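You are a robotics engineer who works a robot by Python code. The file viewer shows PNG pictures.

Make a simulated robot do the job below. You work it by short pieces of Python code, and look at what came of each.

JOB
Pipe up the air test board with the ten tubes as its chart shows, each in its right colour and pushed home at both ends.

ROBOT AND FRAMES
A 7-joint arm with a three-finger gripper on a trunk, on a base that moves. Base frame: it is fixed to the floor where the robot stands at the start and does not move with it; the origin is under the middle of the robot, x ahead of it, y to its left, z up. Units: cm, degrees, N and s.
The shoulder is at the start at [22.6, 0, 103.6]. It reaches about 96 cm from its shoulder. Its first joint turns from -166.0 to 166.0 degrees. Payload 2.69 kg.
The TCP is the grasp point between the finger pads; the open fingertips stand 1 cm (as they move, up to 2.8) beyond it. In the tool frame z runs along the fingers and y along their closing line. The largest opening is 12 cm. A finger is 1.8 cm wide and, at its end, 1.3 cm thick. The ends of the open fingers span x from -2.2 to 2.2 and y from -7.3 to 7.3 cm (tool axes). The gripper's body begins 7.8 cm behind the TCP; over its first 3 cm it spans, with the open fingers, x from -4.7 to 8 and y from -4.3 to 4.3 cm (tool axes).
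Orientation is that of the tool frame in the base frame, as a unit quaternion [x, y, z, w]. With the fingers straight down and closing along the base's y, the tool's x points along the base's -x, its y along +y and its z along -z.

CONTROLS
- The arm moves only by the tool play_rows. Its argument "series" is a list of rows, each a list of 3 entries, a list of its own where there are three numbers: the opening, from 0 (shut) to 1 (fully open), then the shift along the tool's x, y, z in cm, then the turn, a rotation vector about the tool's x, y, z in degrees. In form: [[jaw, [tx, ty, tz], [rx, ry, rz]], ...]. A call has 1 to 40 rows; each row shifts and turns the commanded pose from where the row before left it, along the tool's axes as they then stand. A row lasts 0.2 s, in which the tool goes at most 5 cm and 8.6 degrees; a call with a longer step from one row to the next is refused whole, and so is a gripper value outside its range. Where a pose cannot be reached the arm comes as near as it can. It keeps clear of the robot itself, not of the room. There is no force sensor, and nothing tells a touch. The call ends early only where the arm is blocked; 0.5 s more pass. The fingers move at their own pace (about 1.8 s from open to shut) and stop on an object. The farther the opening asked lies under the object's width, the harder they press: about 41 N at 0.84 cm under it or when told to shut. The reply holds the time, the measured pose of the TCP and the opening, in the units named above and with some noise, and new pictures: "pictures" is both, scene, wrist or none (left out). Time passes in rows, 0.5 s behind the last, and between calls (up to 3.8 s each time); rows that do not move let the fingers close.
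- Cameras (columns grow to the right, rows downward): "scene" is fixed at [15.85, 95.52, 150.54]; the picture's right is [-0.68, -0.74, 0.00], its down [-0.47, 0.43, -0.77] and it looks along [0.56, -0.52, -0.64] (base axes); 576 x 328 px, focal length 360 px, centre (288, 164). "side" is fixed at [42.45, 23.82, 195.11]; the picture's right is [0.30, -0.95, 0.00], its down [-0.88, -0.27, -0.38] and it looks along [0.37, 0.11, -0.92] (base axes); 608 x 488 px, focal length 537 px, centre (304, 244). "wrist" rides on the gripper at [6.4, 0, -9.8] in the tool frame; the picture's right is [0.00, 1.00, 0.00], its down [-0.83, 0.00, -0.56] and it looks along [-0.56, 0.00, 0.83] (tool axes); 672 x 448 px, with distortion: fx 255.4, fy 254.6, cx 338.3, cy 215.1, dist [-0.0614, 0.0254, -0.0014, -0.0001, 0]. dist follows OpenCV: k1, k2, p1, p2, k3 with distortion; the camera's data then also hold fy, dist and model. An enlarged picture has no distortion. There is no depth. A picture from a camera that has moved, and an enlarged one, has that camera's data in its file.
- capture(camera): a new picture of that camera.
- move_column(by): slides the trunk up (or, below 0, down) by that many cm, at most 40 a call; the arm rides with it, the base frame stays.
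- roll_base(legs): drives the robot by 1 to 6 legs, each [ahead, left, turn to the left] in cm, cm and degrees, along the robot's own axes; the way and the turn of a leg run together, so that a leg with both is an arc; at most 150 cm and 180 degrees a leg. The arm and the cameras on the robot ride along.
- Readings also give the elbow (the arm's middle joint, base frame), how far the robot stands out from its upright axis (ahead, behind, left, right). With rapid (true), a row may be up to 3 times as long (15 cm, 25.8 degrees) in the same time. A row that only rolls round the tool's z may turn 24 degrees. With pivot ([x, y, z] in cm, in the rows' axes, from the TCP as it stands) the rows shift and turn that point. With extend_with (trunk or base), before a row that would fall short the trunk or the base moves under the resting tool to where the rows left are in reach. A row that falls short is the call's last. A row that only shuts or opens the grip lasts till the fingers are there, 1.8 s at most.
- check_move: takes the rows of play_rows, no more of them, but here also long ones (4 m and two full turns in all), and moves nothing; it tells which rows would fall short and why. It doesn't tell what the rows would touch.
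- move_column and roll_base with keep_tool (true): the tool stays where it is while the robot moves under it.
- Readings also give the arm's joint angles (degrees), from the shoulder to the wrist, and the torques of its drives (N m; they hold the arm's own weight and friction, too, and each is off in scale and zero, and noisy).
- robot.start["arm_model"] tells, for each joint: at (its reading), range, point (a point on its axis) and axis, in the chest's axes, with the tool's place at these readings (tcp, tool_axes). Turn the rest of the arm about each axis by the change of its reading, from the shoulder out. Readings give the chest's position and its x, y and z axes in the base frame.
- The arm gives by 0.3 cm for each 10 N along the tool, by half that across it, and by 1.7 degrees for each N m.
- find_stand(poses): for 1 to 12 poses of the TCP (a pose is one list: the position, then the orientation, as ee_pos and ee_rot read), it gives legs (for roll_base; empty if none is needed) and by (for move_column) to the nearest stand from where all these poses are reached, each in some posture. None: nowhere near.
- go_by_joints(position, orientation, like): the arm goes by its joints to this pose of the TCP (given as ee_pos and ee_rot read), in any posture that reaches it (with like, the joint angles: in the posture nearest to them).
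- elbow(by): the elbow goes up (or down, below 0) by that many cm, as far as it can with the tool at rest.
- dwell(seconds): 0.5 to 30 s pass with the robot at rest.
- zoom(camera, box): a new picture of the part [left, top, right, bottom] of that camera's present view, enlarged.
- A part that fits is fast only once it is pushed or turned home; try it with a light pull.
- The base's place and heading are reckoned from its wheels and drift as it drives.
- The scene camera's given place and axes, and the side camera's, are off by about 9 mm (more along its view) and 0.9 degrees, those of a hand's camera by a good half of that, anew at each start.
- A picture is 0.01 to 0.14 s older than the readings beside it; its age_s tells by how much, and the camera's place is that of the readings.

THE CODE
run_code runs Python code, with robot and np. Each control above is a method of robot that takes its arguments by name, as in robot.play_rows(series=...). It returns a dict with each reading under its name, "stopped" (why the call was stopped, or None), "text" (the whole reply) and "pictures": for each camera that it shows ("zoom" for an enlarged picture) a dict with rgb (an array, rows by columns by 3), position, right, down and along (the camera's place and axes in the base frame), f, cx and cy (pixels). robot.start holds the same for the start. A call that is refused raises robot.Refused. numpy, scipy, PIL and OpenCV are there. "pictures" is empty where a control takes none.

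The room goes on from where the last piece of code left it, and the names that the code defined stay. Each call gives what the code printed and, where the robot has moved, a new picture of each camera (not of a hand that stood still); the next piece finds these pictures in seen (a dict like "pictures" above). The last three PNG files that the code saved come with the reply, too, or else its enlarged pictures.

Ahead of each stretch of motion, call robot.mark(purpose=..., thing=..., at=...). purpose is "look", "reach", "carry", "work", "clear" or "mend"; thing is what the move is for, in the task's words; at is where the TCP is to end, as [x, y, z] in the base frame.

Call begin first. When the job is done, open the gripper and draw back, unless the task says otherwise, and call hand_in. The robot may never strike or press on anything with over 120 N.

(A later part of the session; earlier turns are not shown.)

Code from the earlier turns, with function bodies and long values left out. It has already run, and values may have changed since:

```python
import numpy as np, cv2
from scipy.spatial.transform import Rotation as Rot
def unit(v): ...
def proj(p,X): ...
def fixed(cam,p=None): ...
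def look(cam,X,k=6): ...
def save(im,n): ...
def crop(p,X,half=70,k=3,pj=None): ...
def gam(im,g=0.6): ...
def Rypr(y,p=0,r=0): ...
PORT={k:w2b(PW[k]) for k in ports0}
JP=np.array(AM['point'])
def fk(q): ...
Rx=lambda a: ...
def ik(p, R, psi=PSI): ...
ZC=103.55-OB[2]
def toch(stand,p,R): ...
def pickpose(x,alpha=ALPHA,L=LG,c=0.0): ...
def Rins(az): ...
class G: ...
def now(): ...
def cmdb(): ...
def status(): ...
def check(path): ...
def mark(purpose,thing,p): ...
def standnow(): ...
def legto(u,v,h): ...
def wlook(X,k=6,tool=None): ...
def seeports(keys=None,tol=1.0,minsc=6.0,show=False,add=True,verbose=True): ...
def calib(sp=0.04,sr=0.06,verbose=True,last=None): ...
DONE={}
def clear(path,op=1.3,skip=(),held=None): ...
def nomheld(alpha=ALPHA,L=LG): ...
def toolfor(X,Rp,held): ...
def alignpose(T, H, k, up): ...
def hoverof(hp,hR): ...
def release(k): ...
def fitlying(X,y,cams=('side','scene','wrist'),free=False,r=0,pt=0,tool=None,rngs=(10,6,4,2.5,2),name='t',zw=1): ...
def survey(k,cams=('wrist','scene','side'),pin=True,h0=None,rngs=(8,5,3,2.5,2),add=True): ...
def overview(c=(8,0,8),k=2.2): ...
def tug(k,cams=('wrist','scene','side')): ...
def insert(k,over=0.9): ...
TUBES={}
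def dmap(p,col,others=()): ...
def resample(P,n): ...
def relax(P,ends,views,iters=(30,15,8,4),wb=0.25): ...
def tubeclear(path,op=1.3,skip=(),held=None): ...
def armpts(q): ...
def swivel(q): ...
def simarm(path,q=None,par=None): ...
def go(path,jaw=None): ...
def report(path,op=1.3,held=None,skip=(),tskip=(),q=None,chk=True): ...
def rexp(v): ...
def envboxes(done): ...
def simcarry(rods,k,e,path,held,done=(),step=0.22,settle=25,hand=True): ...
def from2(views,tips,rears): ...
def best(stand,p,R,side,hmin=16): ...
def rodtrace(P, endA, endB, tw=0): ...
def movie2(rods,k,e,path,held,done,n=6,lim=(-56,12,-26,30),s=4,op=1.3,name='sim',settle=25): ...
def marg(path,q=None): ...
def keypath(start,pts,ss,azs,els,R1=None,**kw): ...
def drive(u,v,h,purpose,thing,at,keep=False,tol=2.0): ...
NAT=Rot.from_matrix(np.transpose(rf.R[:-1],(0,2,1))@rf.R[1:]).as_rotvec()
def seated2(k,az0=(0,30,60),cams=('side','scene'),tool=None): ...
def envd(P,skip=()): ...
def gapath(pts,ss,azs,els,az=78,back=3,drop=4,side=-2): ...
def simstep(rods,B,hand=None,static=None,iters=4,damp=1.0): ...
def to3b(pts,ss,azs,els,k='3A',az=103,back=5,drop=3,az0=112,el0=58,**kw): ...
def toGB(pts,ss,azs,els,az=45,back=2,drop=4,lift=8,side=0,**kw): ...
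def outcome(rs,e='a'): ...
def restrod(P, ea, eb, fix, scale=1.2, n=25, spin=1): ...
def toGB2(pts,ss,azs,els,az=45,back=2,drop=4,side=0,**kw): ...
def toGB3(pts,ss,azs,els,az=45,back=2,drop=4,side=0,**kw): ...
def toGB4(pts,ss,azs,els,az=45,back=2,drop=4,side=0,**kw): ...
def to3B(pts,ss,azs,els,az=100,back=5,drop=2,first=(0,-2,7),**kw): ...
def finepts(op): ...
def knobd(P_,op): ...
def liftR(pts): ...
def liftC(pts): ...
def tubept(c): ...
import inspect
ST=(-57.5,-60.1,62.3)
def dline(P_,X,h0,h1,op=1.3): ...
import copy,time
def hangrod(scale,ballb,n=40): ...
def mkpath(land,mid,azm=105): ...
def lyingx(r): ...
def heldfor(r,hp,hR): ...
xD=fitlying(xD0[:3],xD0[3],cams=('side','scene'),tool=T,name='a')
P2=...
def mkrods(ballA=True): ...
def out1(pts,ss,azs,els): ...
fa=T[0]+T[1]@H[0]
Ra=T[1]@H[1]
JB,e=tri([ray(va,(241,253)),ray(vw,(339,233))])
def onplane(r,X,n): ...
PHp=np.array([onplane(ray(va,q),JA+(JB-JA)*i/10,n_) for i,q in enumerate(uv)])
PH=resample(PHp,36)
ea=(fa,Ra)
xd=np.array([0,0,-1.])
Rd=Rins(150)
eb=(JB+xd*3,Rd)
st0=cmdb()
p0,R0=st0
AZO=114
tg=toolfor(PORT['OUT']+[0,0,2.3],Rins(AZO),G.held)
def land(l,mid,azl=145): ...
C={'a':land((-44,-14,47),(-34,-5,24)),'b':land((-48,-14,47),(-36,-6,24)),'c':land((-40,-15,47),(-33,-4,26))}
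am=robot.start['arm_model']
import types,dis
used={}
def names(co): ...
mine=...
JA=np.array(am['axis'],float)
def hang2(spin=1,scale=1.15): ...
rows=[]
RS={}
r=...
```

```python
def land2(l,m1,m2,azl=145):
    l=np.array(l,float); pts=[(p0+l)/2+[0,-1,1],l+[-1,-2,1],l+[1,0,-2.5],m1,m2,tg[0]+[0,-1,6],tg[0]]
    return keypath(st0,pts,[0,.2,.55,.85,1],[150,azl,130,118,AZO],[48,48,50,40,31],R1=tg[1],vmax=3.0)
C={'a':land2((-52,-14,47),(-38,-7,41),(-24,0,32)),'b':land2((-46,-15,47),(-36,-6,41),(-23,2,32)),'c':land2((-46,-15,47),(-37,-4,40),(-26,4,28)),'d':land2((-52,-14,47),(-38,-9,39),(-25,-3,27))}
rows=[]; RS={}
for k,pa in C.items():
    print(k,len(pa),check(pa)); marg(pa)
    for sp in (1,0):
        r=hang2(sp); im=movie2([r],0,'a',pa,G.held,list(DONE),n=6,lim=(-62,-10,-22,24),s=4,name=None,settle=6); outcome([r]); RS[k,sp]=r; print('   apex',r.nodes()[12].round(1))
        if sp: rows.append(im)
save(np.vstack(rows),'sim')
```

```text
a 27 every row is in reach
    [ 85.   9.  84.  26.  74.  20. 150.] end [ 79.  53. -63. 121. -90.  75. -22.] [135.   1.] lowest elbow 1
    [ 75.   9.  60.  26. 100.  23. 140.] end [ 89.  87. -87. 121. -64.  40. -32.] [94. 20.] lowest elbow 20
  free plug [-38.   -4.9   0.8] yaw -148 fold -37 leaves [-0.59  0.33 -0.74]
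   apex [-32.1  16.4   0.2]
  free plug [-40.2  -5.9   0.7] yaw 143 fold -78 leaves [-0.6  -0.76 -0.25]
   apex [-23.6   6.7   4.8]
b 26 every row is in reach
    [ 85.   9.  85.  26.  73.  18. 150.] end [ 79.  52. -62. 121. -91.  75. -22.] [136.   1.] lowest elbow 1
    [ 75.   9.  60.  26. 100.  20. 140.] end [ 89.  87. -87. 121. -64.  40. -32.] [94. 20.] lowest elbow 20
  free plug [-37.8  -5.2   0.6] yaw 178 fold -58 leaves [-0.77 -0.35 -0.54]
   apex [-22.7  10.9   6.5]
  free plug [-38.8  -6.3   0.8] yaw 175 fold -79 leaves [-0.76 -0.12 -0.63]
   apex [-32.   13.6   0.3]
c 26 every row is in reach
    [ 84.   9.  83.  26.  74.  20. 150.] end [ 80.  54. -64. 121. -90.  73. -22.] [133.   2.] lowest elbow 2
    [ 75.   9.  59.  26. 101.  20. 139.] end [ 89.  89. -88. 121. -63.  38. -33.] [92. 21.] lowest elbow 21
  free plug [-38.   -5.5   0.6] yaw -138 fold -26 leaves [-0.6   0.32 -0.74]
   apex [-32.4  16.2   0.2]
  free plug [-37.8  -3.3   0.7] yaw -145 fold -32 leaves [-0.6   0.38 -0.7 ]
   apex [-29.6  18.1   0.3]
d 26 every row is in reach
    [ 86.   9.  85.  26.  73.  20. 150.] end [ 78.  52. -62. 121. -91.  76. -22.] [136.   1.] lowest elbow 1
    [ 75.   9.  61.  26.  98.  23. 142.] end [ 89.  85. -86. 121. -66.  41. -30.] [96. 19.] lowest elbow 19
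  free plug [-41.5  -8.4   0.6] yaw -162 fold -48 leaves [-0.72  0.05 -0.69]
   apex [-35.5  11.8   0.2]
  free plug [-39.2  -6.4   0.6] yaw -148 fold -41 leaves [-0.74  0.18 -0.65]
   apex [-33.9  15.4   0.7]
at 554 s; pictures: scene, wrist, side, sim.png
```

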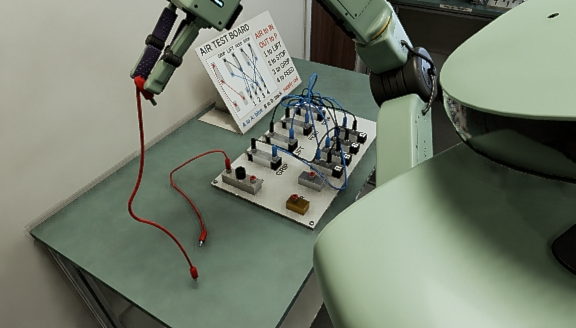

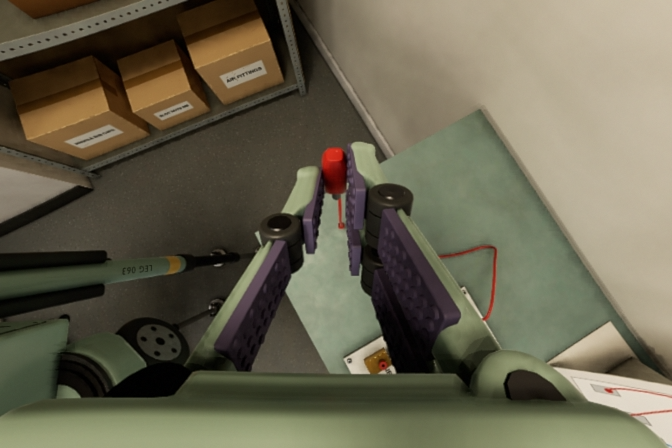

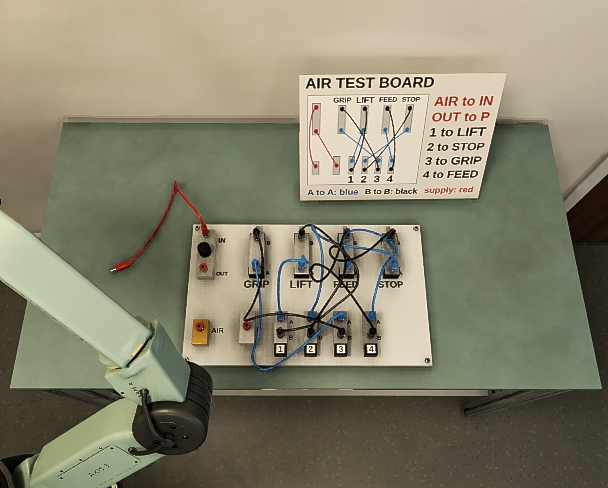

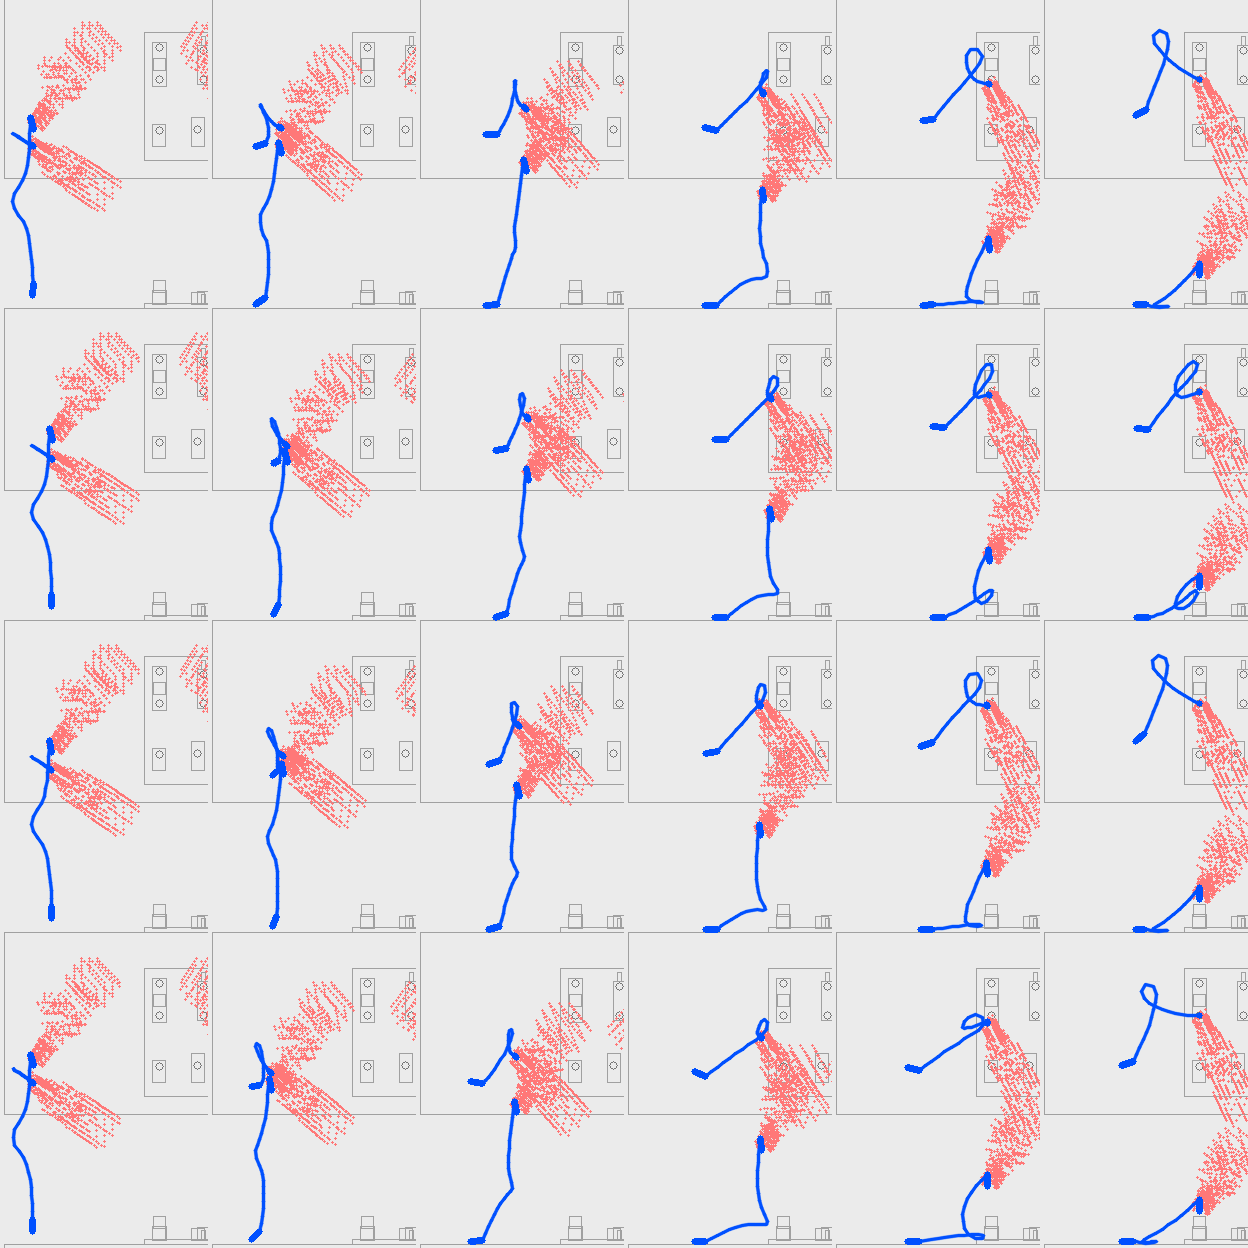

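```python
def land3(l,m1,m2,azl=145):
    l=np.array(l,float); pts=[(p0+l)/2+[0,-1,1],l+[-.5,-2,1],l+[0,0,-3],m1,m2,tg[0]+[-3,-1.5,3.5],tg[0]]
    return keypath(st0,pts,[0,.2,.55,.85,1],[150,azl,130,118,AZO],[48,48,52,40,31],R1=tg[1],vmax=3.0)
rng=np.random.default_rng(1); res=[]; t0=time.time()
def score(pa,sp,sc):
    r=hang2(sp,sc); dmin=9
    for a_ in range(0,len(pa)-1,4):
        simcarry([r],0,'a',pa[a_:a_+5],G.held,list(DONE),settle=2); N=r.nodes()[6:]; low=N[N[:,2]<9]
        if len(low): dmin=min(dmin,(-24.2-low[:,0]).min())
    N=r.nodes(); y=np.degrees(np.arctan2(*(N[-1]-N[-2])[1::-1])); t=np.degrees(np.arctan2(*(N[-2]-N[-3])[1::-1]))
    return np.r_[N[-1][:2],y,(y-t+180)%360-180,N[12][:2],dmin].round(0)
for i in range(16):
    l=(rng.uniform(-54,-42),rng.uniform(-16,-12),47); m1=(l[0]+rng.uniform(2,12),l[1]+rng.uniform(2,14),rng.uniform(32,40)); m2=(rng.uniform(-42,-33),rng.uniform(-8,3),rng.uniform(15,23))
    pa=land3(l,m1,m2); o=[score(pa,1,1.15),score(pa,0,1.0)]; res.append((l,m1,m2,o)); print(i,np.round(l[:2]),np.round(m1),np.round(m2),o[0],o[1])
    if time.time()-t0>150: break
print(time.time()-t0)
```

```text
0 [-48. -12.] [-44.   1.  34.] [-38.   1.  18.] [ -45.   -7. -167.  -42.  -35.   12.    6.] [ -46.   -8. -166.  -57.  -39.   13.    6.]
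1 [-47. -16.] [-38.  -7.  35.] [-35.  -5.  19.] [ -43.  -10. -172.  -58.  -37.    9.    6.] [ -44.  -12. -169.  -70.  -40.   10.    7.]
2 [-52. -14.] [-48.  -9.  38.] [-39.  -3.  23.] [ -45.   -9. -162.  -36.  -36.   10.    6.] [ -47.  -11. -176.  -66.  -40.   10.    6.]
3 [-42. -13.] [-35.  -8.  33.] [-33.  -2.  16.] [-40.  -8. 171. -83. -37.  11.   6.] [ -40.  -10. -169.  -78.  -40.   12.    6.]
4 [-47. -13.] [-38.   0.  32.] [-37.  -3.  15.] [ -43.   -8. -163.  -43.  -36.   12.    6.] [ -44.   -9. -172.  -68.  -39.   13.    6.]
5 [-46. -13.] [-38.  -7.  39.] [-37.  -2.  21.] [-42.  -8. 176. -70. -36.  11.   6.] [ -43.  -10. -178.  -79.  -40.   12.    6.]
6 [-52. -13.] [-43.  -1.  34.] [-35.  -6.  16.] [ -45.   -7. -167.  -40.  -36.   11.    6.] [ -47.   -9. -179.  -67.  -40.   12.    6.]
7 [-44. -13.] [-33.  -5.  34.] [-42.  -1.  21.] [-41.  -8. 178. -72. -36.  11.   6.] [-42.  -9. 179. -87. -40.  12.   6.]
8 [-44. -15.] [-40.  -5.  38.] [-33.  -6.  19.] [ -41.   -9. -167.  -57.  -36.   11.    6.] [ -42.  -11. -161.  -66.  -40.   11.    6.]
9 [-43. -14.] [-35. -12.  37.] [-34.   1.  22.] [ -40.   -9. -176.  -72.  -37.   10.    6.] [ -40.  -12. -173.  -84.  -40.   10.    6.]
10 [-46. -15.] [-36. -10.  39.] [-41.   1.  16.] [ -42.   -9. -175.  -62.  -37.   10.    6.] [ -43.  -11. -174.  -75.  -40.   11.    6.]
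11 [-49. -15.] [-41. -11.  35.] [-42.  -5.  18.] [-43.  -9. 168. -76. -37.   9.   6.] [-45. -12. 173. -84. -41.   9.   7.]
12 [-53. -13.] [-47.  -3.  37.] [-38.   2.  20.] [ -46.   -7. -160.  -30.  -36.   12.    6.] [ -47.   -9. -176.  -62.  -40.   12.    6.]
13 [-44. -15.] [-37. -10.  40.] [-40.  -5.  16.] [-41.  -9. 171. -80. -37.  10.   6.] [ -42.  -11. -176.  -82.  -40.   10.    6.]
14 [-51. -13.] [-42.  -9.  35.] [-38.  -1.  19.] [ -44.   -8. -177.  -55.  -36.   10.    6.] [-46. -10. 175. -78. -40.  11.   6.]
15 [-47. -13.] [-38.  -6.  36.] [-39.  -7.  17.] [-43.  -7. 163. -82. -36.  11.   6.] [ -44.  -10. -179.  -79.  -40.   12.    6.]
54.98908758163452
at 554 s; pictures: none, as the robot has not moved
```

```python
pa=land3((-52,-14,47),(-47,-5,37),(-38,0,20.5))
report(pa,1.3,held=G.held); marg(pa)
Q=simarm(pa,None,np.array([0.3,0.3,0.3,0,-9.])); print([round(swivel(q)[1]) for q in Q]); print([round(envd(armpts(q))[0]-5) for q in Q])
print([np.round(p+R@(G.held[0]+G.held[1][:,0]*1.38),1).tolist() for p,R in pa[-8:]]); print(score(pa,1,1.15))
```

```text
rows 26 every row is in reach
 env 44.4 44.4 44.3 44.0 43.2 40.8 38.7 36.9 35.1 33.1 31.0 28.9 26.6 24.3 22.1 20.0 18.1 15.7 13.1 10.7 8.4 6.1 3.9 2.1 1.2OUT 0.9OUT
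 tubes 44.6 45.0 45.7 46.5 47.3 46.3 43.7 41.1 38.6 36.0 33.4 30.8 28.2 25.7 23.4 21.3 19.5 17.3 15.3 13.3 11.3 9.6 6.7 4.3 2.9 2.5
 arm to tubes 8.5 env (12.1, '1B') margin 9.0 q end [ 84.  62. -71. 121. -84.  64. -23.] elbow 6
 arm to tubes 8.5 env (12.1, '1B') margin 9.0 q end [ 89.  92. -90. 121. -58.  35. -36.] elbow 23
    [ 80.   9.  76.  17.  80.  23. 149.] end [ 84.  62. -71. 121. -84.  64. -23.] [123.   6.] lowest elbow 6
    [ 75.   9.  57.  17.  98.  23. 136.] end [ 89.  92. -90. 121. -58.  35. -36.] [88. 23.] lowest elbow 23
[40, 40, 40, 40, 39, 38, 37, 36, 35, 34, 33, 32, 31, 29, 27, 25, 23, 21, 18, 16, 13, 11, 9, 8, 6, 6]
[24, 24, 24, 24, 24, 24, 24, 24, 24, 24, 24, 24, 24, 24, 24, 24, 24, 24, 23, 21, 20, 18, 16, 14, 13, 12]
[[-34.0, 1.1, 14.9], [-31.8, 1.5, 13.4], [-29.6, 1.9, 12.0], [-27.3, 2.3, 10.6], [-25.1, 2.8, 9.2], [-23.4, 3.4, 7.9], [-22.5, 3.8, 7.1], [-22.2, 4.0, 6.8]]
[ -45.   -8. -161.  -33.  -36.   11.    6.]
at 554 s; pictures: scene, wrist, side
```

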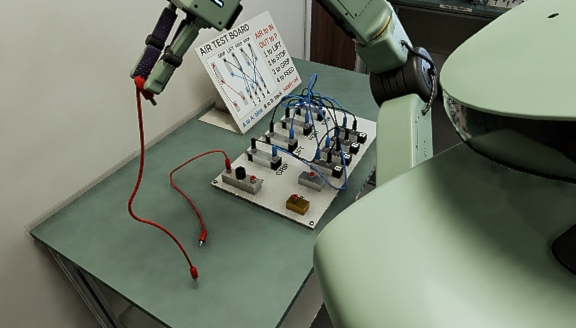

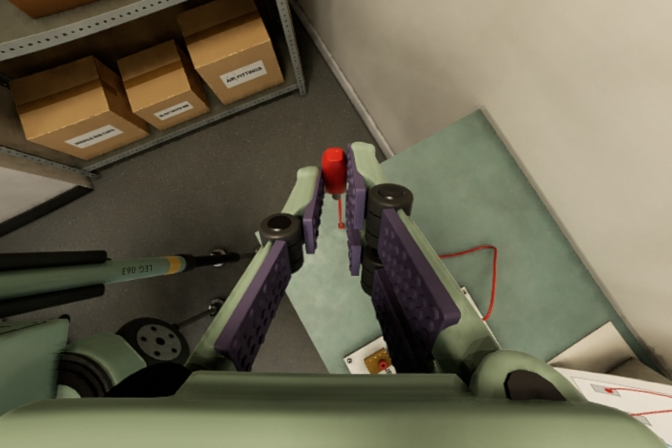

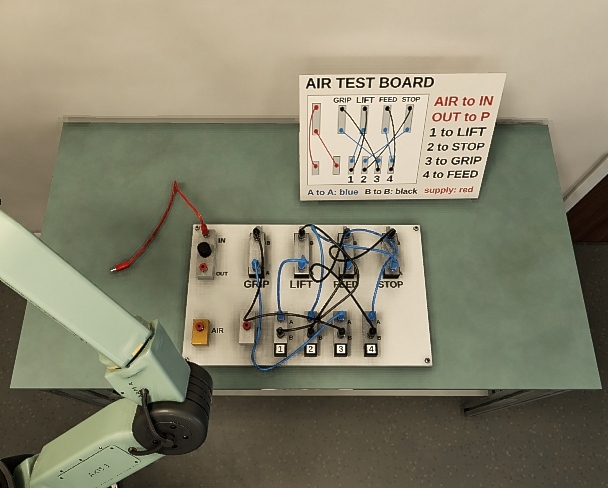

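```python
mark('carry',G.thing,tg[0]); go(pa)
T,H=survey('OUT')
overview(c=(-32,3,4),k=2.8)
```

```text
t 559.9 tcp [-20.72   1.54  10.95] err [0.29 0.02 0.24] [-0.04  0.14 -0.15] open 1.33 q [ 84.  63. -71. 121. -84.  65. -23.] tau [ 0.25 12.09  7.17  3.29  0.66 -1.66 -0.15] stop None
swivel, elbow h [123.   6.]
[]
held [0.06 0.07 0.01 0.29 0.33 2.09] sd [0.01 0.   0.01 0.66 0.17 0.11] rms 0.54
face [0.39 0.14 2.37] tip [0.44 0.16 0.99] dir [ 0.03  0.02 -1.  ] true-cmd [0.33 0.12 0.14]
at 560 s; pictures: scene, wrist, side, t.png, v1.png, v2.png
```

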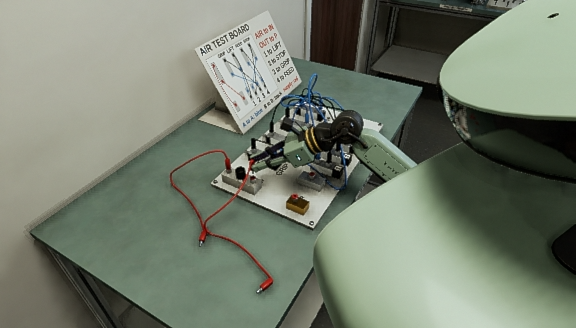

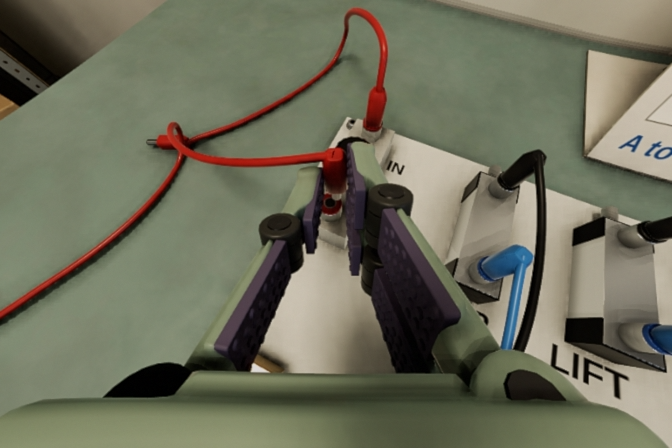

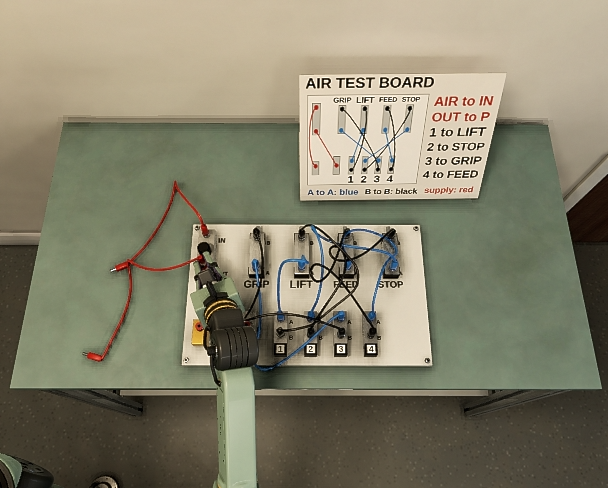

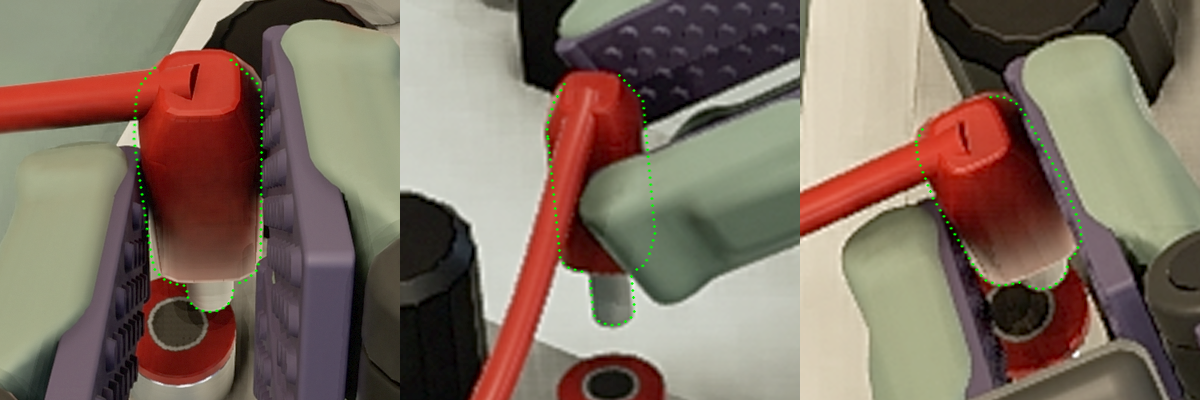

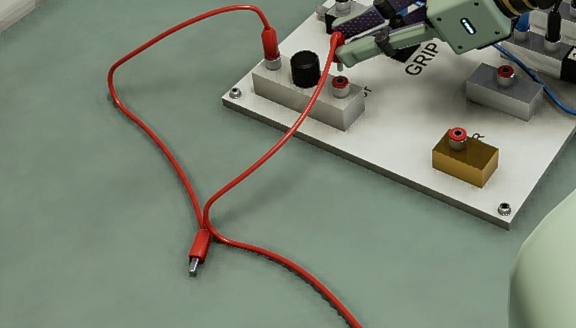

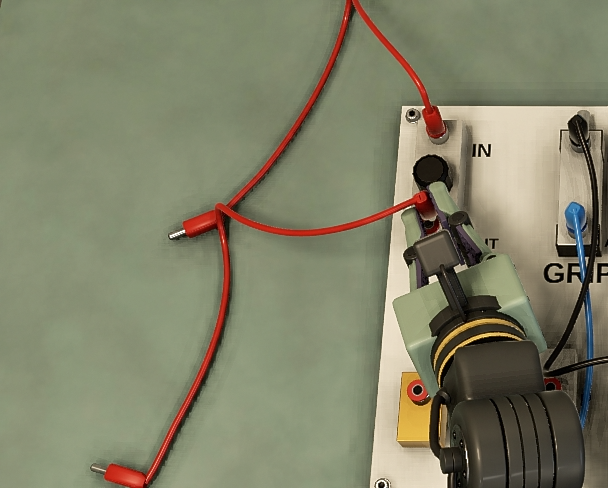

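```python
def portcheck(k,T):
    ims=[]
    for j,v in enumerate((wlook(PORT[k],6,T),look('scene',PORT[k]),look('side',PORT[k]))):
        c=crop(v,PORT[k],100 if j==0 else 50,2 if j==0 else 4); im=gam(c['rgb'],.8).copy()
        for rad in (0.33,0.8):
            for q in proj(c,PORT[k]+rad*np.c_[np.cos(np.arange(0,6.28,.2)),np.sin(np.arange(0,6.28,.2)),np.zeros(32)]): cv2.circle(im,tuple(q.round().astype(int)),1,(0,255,0),-1)
        ims.append(im)
    save(np.hstack(ims),'a')
portcheck('OUT',T); al=alignpose(T,H,'OUT',0); print('knob',knobd(al,1.3),clear([al],1.3,('OUT',)),tubeclear([al],1.3),tubeclear([al],2.7))
```

```text
knob 2.27 [(0.8, 'reg')] [(0.8, 'K4')] [(0.8, 'K4')]
at 560 s; pictures: a.png
```

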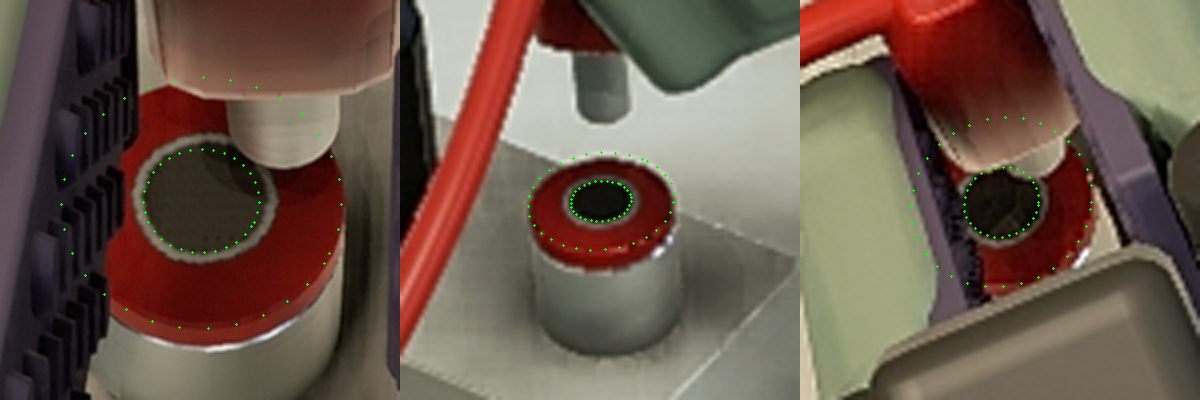

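```python
if insert('OUT',over=1.0):
    f=tug('OUT'); print('face',f)
```

```text
stage1 face 0.75 F [0.58 2.35 7.71]
stage2 face 0.07 F [ 0.67  7.11 19.11]
pull F [-0.07 -0.66 -5.68] face by reading -0.0
[]
held [-0.03  0.03 -0.07  0.01 -0.46  0.4 ] sd [0.01 0.01 0.01 0.73 0.28 0.19] rms 0.53
face [ 0.03 -0.04 -0.05] tip [ 0.04 -0.05 -1.43] dir [ 0.01 -0.01 -1.  ] true-cmd [ 0.38  0.02 -0.24]
face -0.052407859823340175
at 565 s; pictures: scene, wrist, side, t.png
```

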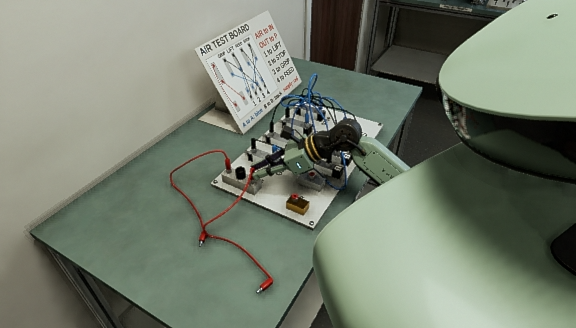

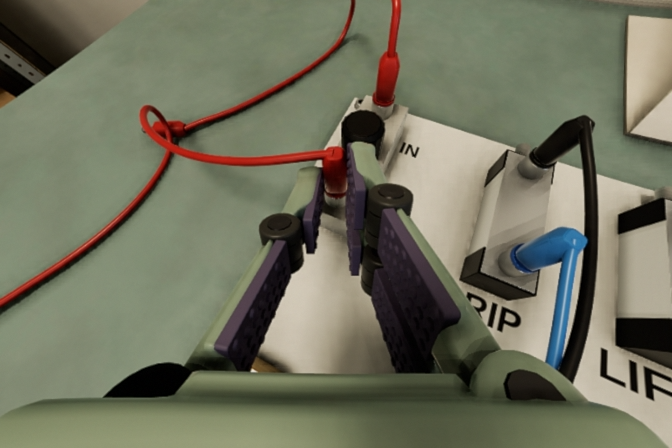

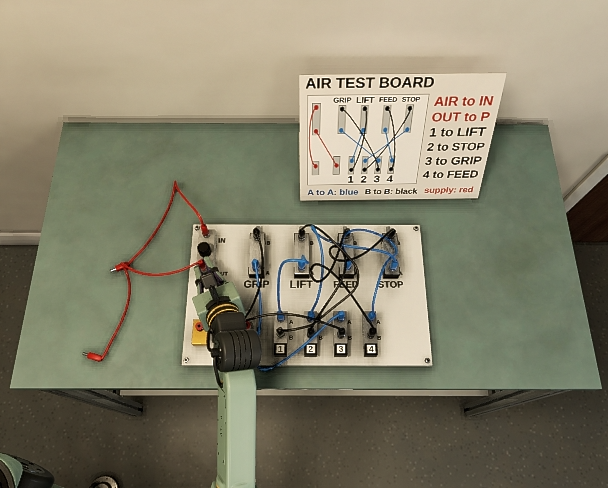

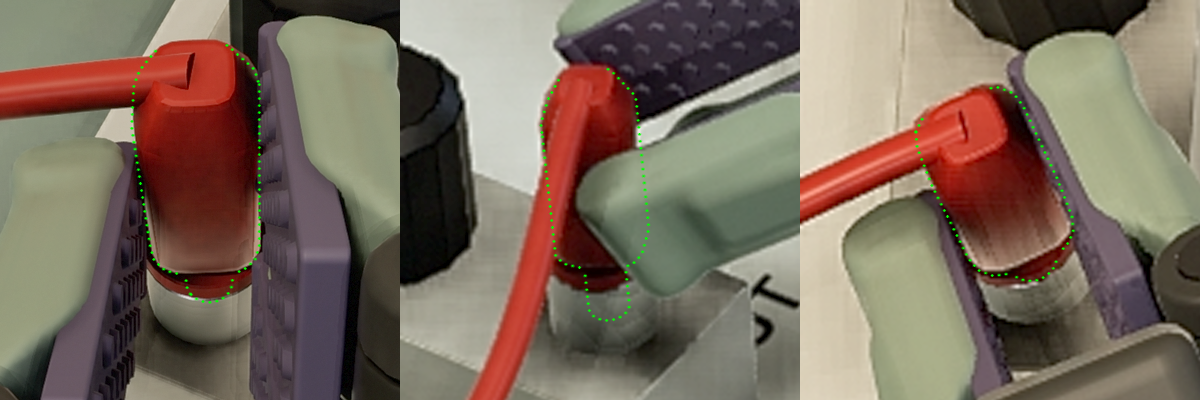

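```python
DONE['OUT']='R1'; release('OUT'); status()
cB=np.array([-42.5,-14.5,.65]); va=look('side',cB,6); vb=look('scene',cB,6)
save(gam(va['rgb'],.8),'a'); save(gam(vb['rgb'],.8),'b')
```

```text
t 566.0 tcp [-20.99   1.45   8.92] err [0.34 0.02 0.27] [-0.12  0.38  0.07] open 2.68 q [ 84.  61. -73. 121. -84.  65. -24.] tau [ 0.54 11.36  6.8   3.39  0.77 -1.42 -0.25] stop None
at 566 s; pictures: scene, wrist, side, a.png, b.png
```

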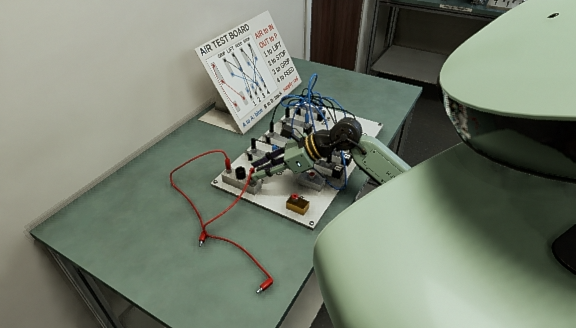

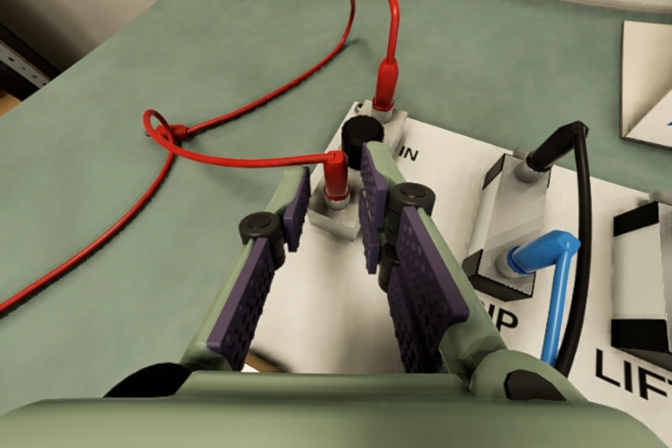

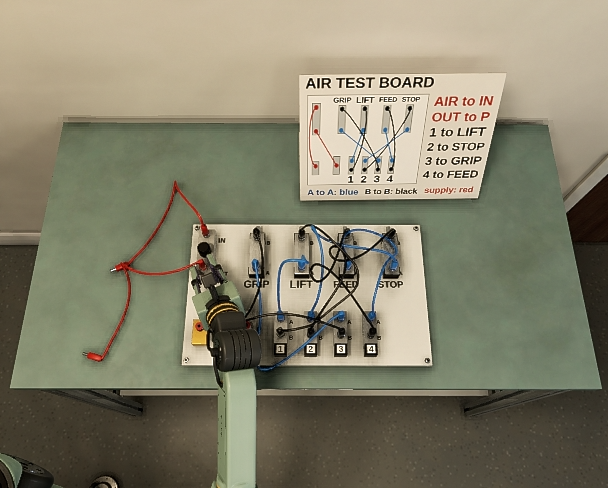

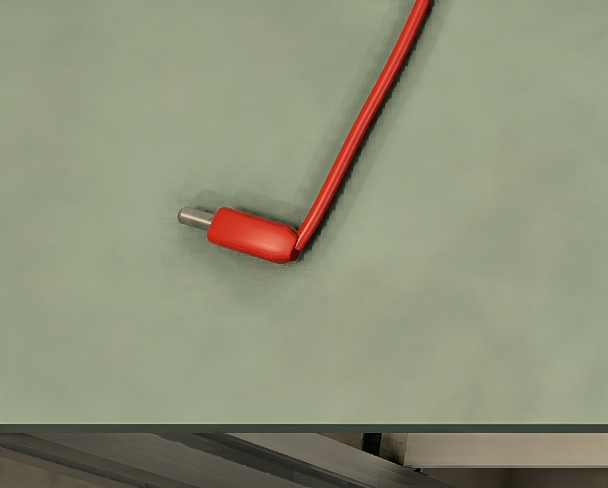

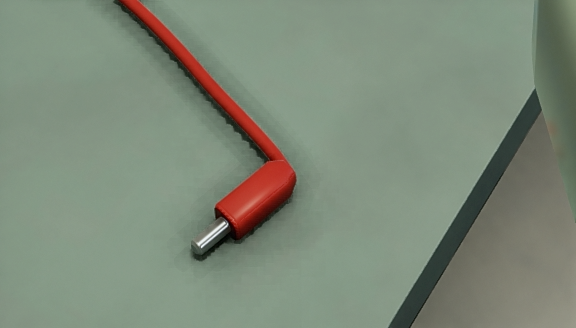

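```python
x0=from2([va,vb],[(179,215),(196,250)],[(299,248),(287,168)])
xB=fitlying(x0[:3],x0[3],cams=('side','scene'),tool=now())
for al_ in (26,28,31):
    hp,hR=pickpose(xB,al_,1.85); print(al_,best(ST,hp,hR,1),best(ST,hoverof(hp,hR),hR,1))
vs2=look('side',np.array([-34,-2,3.]),3); vc2=look('scene',np.array([-34,-2,3.]),3.0)
jB=xB[:3]-Rypr(xB[3])[:,0]*3; aO=PORT['OUT']+[0,0,3]
P0=resample(np.array([aO,(-28,1.5,6.5),(-34,1.5,4.5),(-39,4,4),(-40.5,6,2.5),(-39,4,.5),(-37.5,-2,.4),(-38.5,-8,.4),jB]),36)
P1,c_=relax(P0,((aO,unit(P0[1]-aO)),(jB,unit(P0[-2]-jB))),[(p,dmap(p,'R',[P2[:30]])) for p in (vs2,vc2)],iters=(16,8,5,3)); print(c_); print(P1[::2].round(1).tolist())
ims=[]
for v in (vs2,vc2):
    im=gam(v['rgb'],.8).copy()
    for P,col in ((P1,(0,255,0)),(P2,(255,255,0))):
        for q in proj(v,P): cv2.circle(im,tuple(q.round().astype(int)),1,col,-1)
    ims.append(im)
save(np.hstack([ims[0],cv2.copyMakeBorder(ims[1],0,160,0,0,0)]),'c')
cP=PORT['P']+[0,0,2]; save(np.hstack([gam(look('side',cP,6)['rgb'],.8),cv2.copyMakeBorder(gam(look('scene',cP,6)['rgb'],.8),0,160,0,0,0)]),'b')
```

```text
len 4.44 [0.02 0.02 0.04 0.04] [-45.6  -13.86   0.66 165.94  -0.18   0.  ]
plug [-45.56 -13.84   0.66 164.73   0.    -0.04] hand off [0. 0. 0.] sd [0.01 0.   0.   0.11 0.1  0.1 ] rms 0.46
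26 0 0
28 0 0
31 0 1
1.6502534568473282
[[-22.2, 4.0, 8.9], [-24.5, 3.2, 8.1], [-26.9, 2.7, 7.5], [-29.3, 2.3, 6.9], [-31.8, 2.1, 6.6], [-34.3, 2.3, 6.3], [-36.7, 2.9, 6.2], [-38.9, 4.0, 5.6], [-40.4, 5.3, 4.1], [-40.6, 5.2, 1.7], [-39.7, 3.5, 0.2], [-39.0, 1.1, 0.2], [-38.9, -1.4, 0.3], [-39.2, -3.9, 0.4], [-39.8, -6.4, 0.5], [-40.6, -8.7, 0.5], [-41.3, -11.1, 0.5], [-42.0, -13.5, 0.6]]
at 566 s; pictures: t.png, c.png, b.png
```

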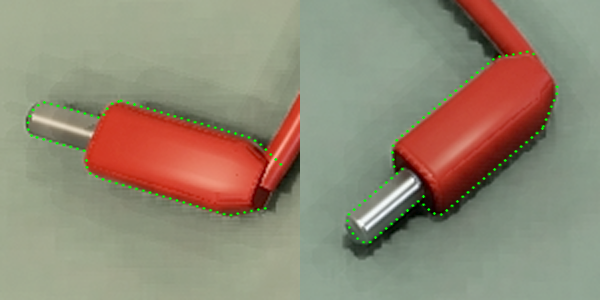

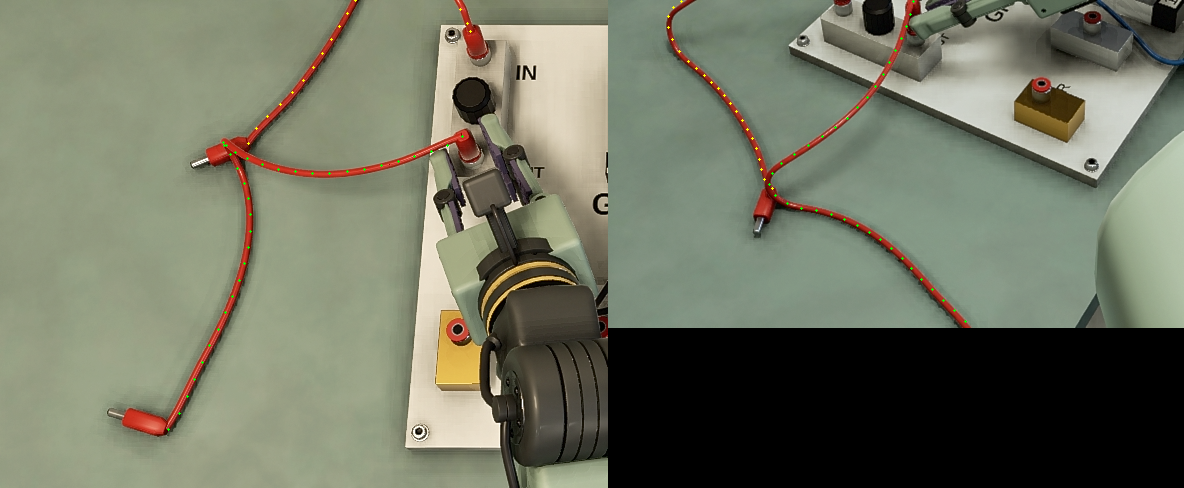

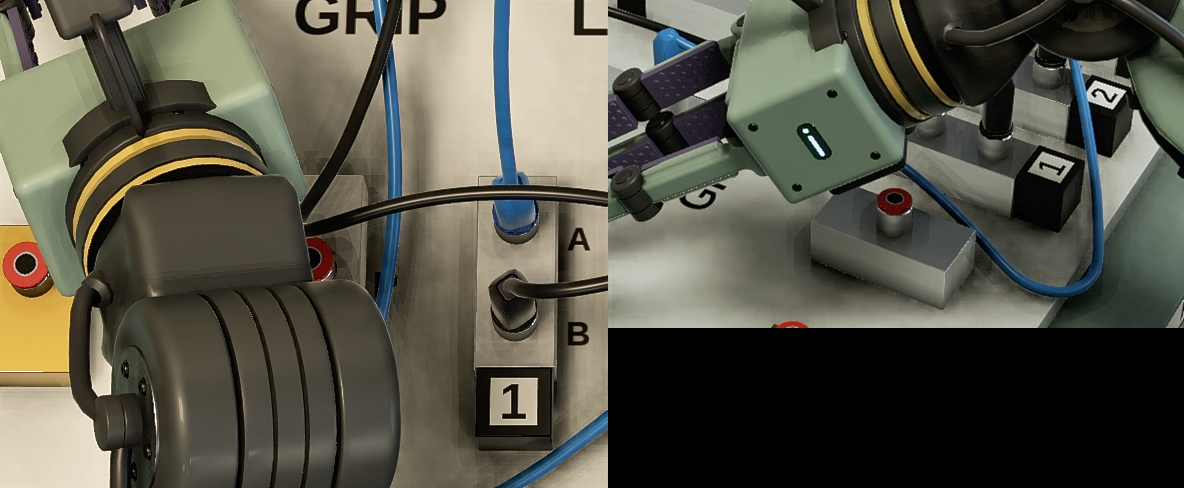

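```python
hp,hR=pickpose(xB,28,1.85); print(G.last['trunk travel left (down, up)'],ZC)
Q,ps,E=ik(*toch(ST,hp,hR),np.arange(0,140,10.))
for q_,p_,e_ in zip(Q,ps,E):
    if q_[1]>0 and q_[5]>0: print(p_,q_.round(0),round(e_[2]+ZC))
hpD,hRD=pickpose(xD,28,1.85); Hn=nomheld(28,1.85)
def stand_row(S): return [best(S,hp,hR,1),max((best(S,*toolfor(PORT['P'],Rins(a),Hn),1),a) for a in (85,95,105)),best(S,hpD,hRD,1),[best(S,*toolfor(PORT['AIR'],Rins(a),Hn),1) for a in (100,110,120,130)]]
for S in [ST,ST+(8,),ST+(-8,),(-59.8,-64.5,62.3),(-61.2,-67.2,62.3),(-57.5,-66,62.3),(-57.5,-60.1,75),(-57.5,-60.1,50),(-64,-62,62.3)]:
    print(S,stand_row(S))
```

```text
[-61.3, 0.0] 21.844635583449204
0.0 [   5.  169. -180.  147.   45.   40.   33.] 57
10.0 [  45.  165. -137.  147.   32.   34.   46.] 56
20.0 [  64.  157. -117.  147.   15.   30.   63.] 54
30.0 [  72.  149. -107.  147.   -5.   29.   82.] 52
40.0 [  76.  139. -101.  147.  -24.   31.  101.] 49
50.0 [ 78. 130. -97. 147. -39.  37. 116.] 45
60.0 [ 79. 120. -93. 147. -50.  43. 126.] 40
70.0 [ 79. 111. -90. 147. -58.  51. 134.] 35
80.0 [ 79. 101. -88. 147. -64.  59. 140.] 29
90.0 [ 78.  91. -85. 147. -69.  68. 144.] 23
100.0 [ 77.  82. -82. 147. -73.  77. 147.] 17
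110.0 [ 76.  72. -79. 147. -76.  87. 150.] 12
120.0 [ 73.  63. -75. 147. -79.  96. 152.] 6
130.0 [ 70.  54. -71. 147. -81. 105. 154.] 2
(-57.5, -60.1, 62.3) [0, (26, 105), 27, [5, 12, 19, 27]]
(-57.5, -60.1, 62.3, 8) [2, (26, 105), 21, [5, 12, 20, 27]]
(-57.5, -60.1, 62.3, -8) [0, (26, 105), 26, [8, 15, 22, 26]]
(-59.8, -64.5, 62.3) [8, (27, 105), 26, [11, 18, 26, 27]]
(-61.2, -67.2, 62.3) [13, (27, 105), 25, [15, 23, 27, 26]]
(-57.5, -66, 62.3) [8, (27, 105), 26, [8, 15, 23, 27]]
(-57.5, -60.1, 75) [1, (27, 105), 27, [12, 19, 27, 27]]
(-57.5, -60.1, 50) [0, (20, 105), 27, [0, 7, 14, 21]]
(-64, -62, 62.3) [8, (27, 95), 25, [17, 24, 27, 26]]
at 566 s; pictures: none, as the robot has not moved
```

```python
TUBES['R1']=P1.copy()
st0=cmdb(); p0,R0=st0
pa=keypath(st0,[p0-R0[:,2]*3+[0,0,1],p0-R0[:,2]*4+[0,0,5],(-25,-2,20)],[0,.3,1],[AZO,AZO,92],[31,32,58]); report(pa,2.7,skip=('OUT',)); marg(pa)
```

```text
rows 10 every row is in reach
 env 1.4reg 2.8 5.4 7.7 9.2 10.4 11.5 12.2 12.4 12.5
 tubes 0.1R1 1.5R1 3.4 5.0 6.2 7.2 8.2 9.0 9.4 9.5
 arm to tubes 7.5 env (10.7, '1B') margin 19.0 q end [ 75.  93. -61. 127. -83.  82.  25.] elbow 26
 arm to tubes 7.5 env (10.7, '1B') margin 9.0 q end [ 61.  74. -47. 127. -95. 106.  26.] elbow 14
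    [ 79.  31.  74.  19.  79.  33. 147.] end [ 75.  93. -61. 127. -83.  82.  25.] [101.  26.] lowest elbow 5
    [ 79.  50.  74.  19.  69.   9. 146.] end [ 61.  74. -47. 127. -95. 106.  26.] [128.  14.] lowest elbow 5
at 566 s; pictures: scene, wrist, side
```

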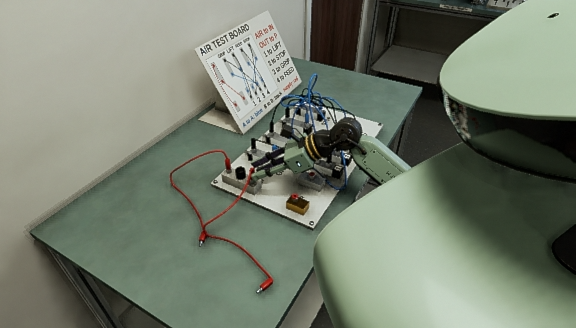

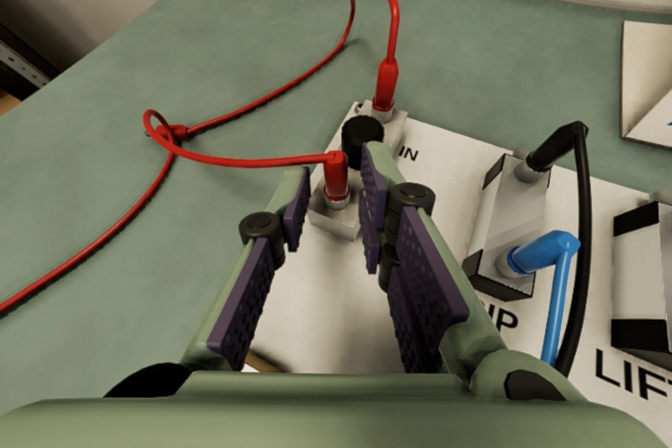

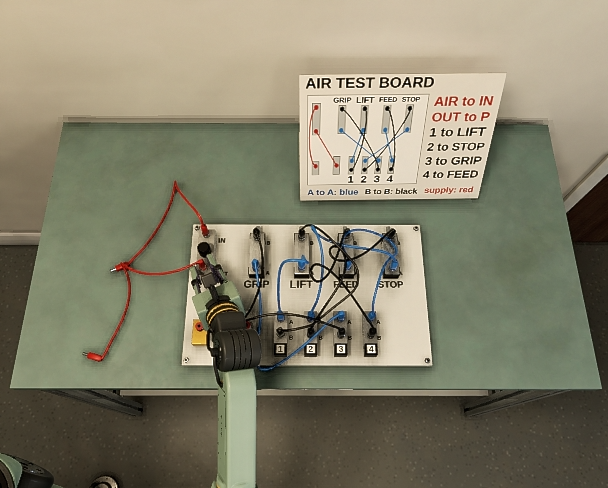

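```python
pa=keypath(st0,[p0-R0[:,2]*3+[0,0,1],p0-R0[:,2]*4+[0,0,5],(-28,-1,20)],[0,.28,1],[AZO,AZO,90],[31,32,58]); report(pa,2.7,skip=('OUT',))
assert 'every row' in check(pa)
mark('clear',G.thing,pa[-1][0]); go(pa)
print(standnow()); s=standnow(); h_=np.radians(s[2]); ST=(s[0]-8*np.cos(h_),s[1]-8*np.sin(h_),s[2]); print(ST,legto(*ST))
drive(*ST,'reach',G.thing,hp)
_=seated2('OUT'); _=seated2('IN')
```

```text
rows 10 every row is in reach
 env 1.4reg 2.9 5.7 7.8 9.2 10.2 11.2 11.9 12.3 12.4
 tubes 0.2R1 1.6R1 3.4 4.8 5.9 6.9 7.9 8.7 9.2 9.4
 arm to tubes 7.5 env (10.8, '1B') margin 16.0 q end [ 72.  96. -61. 129. -84.  82.  33.] elbow 27
 arm to tubes 7.5 env (10.8, '1B') margin 8.0 q end [ 57.  75. -47. 129. -96. 107.  33.] elbow 15
t 568.2 tcp [-27.79  -0.84  20.29] err [0.21 0.16 0.29] [-0.08  0.23  0.  ] open 2.68 q [ 73.  98. -62. 128. -82.  79.  33.] tau [-0.1  11.82  6.66 -1.36 -0.39 -0.69 -0.21] stop None
swivel, elbow h [95. 29.]
[-57.57 -60.21  62.34  -0.12]
(np.float64(-61.28690470781842), np.float64(-67.29507502846224), np.float64(62.33871687593415)) [-8.0, -2.124286974035564e-15, 0.0]
stand [-61.23 -67.    62.27  -0.12] tcp [-31.39  -7.74  20.25] q [ 73.  98. -62. 128. -82.  79.  32.] t 569.5
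Traceback (most recent call last):
  File "code386", line 5, in <module>
    drive(*ST,'reach',G.thing,hp)
    ~~~~~^^^^^^^^^^^^^^^^^^^^^^^^
  File "code163", line 9, in drive
    v=seeports(tol=tol,keys=[k for k in PORT if k not in DONE],verbose=False); print(v and v['keys'])
  File "code20", line 12, in seeports
    c=wcam(); obs={}; pics=[]; t=[]
  File "code20", line 4, in wcam
    tp,tR=tool or now(); return withpose(p if p is not None else S['wrist'],tp+tR@G.mount[0],tR@G.mount[1])
                                                                 ~^^^^^^^^^
TypeError: tuple indices must be integers or slices, not str
at 570 s; pictures: scene, wrist, side
```

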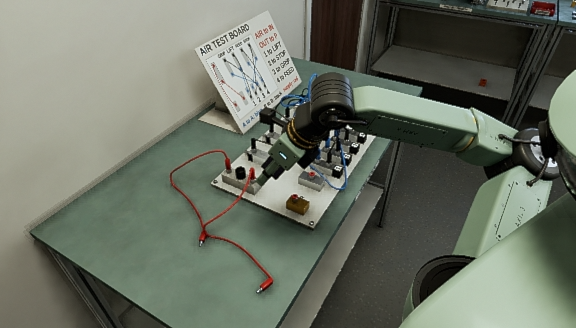

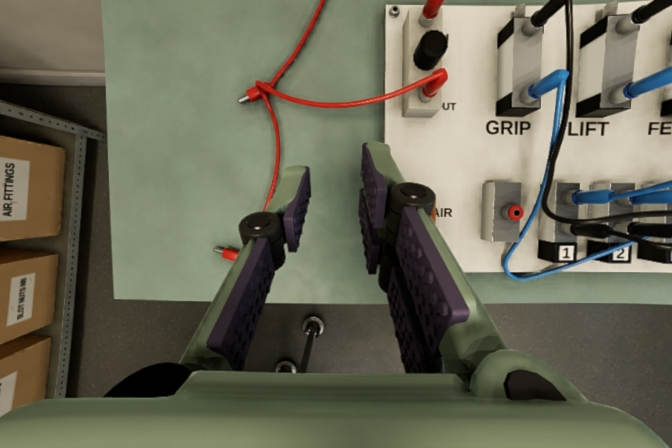

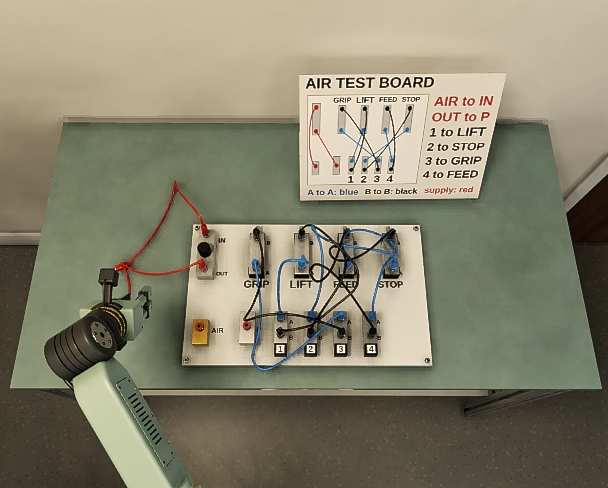

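```python
S=robot.start['pictures']; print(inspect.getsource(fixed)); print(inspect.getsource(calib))
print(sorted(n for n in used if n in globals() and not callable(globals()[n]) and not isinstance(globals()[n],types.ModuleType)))
v=seeports(tol=2.0,keys=[k for k in PORT if k not in DONE],verbose=True); print(v and v['keys'])
```

```text
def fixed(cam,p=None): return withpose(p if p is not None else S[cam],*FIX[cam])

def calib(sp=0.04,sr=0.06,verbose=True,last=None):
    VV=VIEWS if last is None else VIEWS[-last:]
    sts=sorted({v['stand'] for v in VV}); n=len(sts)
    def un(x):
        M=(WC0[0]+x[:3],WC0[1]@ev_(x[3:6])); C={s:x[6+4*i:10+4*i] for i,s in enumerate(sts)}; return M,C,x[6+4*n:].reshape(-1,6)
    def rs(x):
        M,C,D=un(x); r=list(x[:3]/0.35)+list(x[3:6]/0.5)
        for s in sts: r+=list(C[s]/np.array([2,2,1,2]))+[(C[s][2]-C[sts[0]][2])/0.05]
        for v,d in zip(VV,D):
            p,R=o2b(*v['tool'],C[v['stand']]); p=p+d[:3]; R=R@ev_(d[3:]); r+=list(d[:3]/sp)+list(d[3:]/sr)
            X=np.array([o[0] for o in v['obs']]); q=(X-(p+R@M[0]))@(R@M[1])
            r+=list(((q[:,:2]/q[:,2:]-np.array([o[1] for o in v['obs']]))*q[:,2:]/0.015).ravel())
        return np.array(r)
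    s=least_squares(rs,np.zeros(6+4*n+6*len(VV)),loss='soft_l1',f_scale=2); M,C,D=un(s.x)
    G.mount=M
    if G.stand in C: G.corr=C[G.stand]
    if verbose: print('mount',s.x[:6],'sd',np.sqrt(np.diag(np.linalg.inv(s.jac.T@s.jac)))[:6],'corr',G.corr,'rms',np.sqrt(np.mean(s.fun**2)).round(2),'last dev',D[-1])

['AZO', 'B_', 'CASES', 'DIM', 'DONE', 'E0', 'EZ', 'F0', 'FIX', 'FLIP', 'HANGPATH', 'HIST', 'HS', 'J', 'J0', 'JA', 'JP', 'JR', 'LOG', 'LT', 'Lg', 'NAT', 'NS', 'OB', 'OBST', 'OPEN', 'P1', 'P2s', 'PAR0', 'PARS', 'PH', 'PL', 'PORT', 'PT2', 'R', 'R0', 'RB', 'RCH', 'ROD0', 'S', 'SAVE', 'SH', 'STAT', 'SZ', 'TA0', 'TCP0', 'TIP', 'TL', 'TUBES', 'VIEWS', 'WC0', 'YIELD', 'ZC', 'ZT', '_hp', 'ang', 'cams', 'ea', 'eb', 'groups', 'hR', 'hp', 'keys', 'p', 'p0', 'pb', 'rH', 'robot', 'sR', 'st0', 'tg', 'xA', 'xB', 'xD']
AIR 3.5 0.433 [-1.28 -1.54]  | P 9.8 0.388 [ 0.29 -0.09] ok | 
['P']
at 570 s; pictures: 2237_zoom.png, 2238_zoom.png
```

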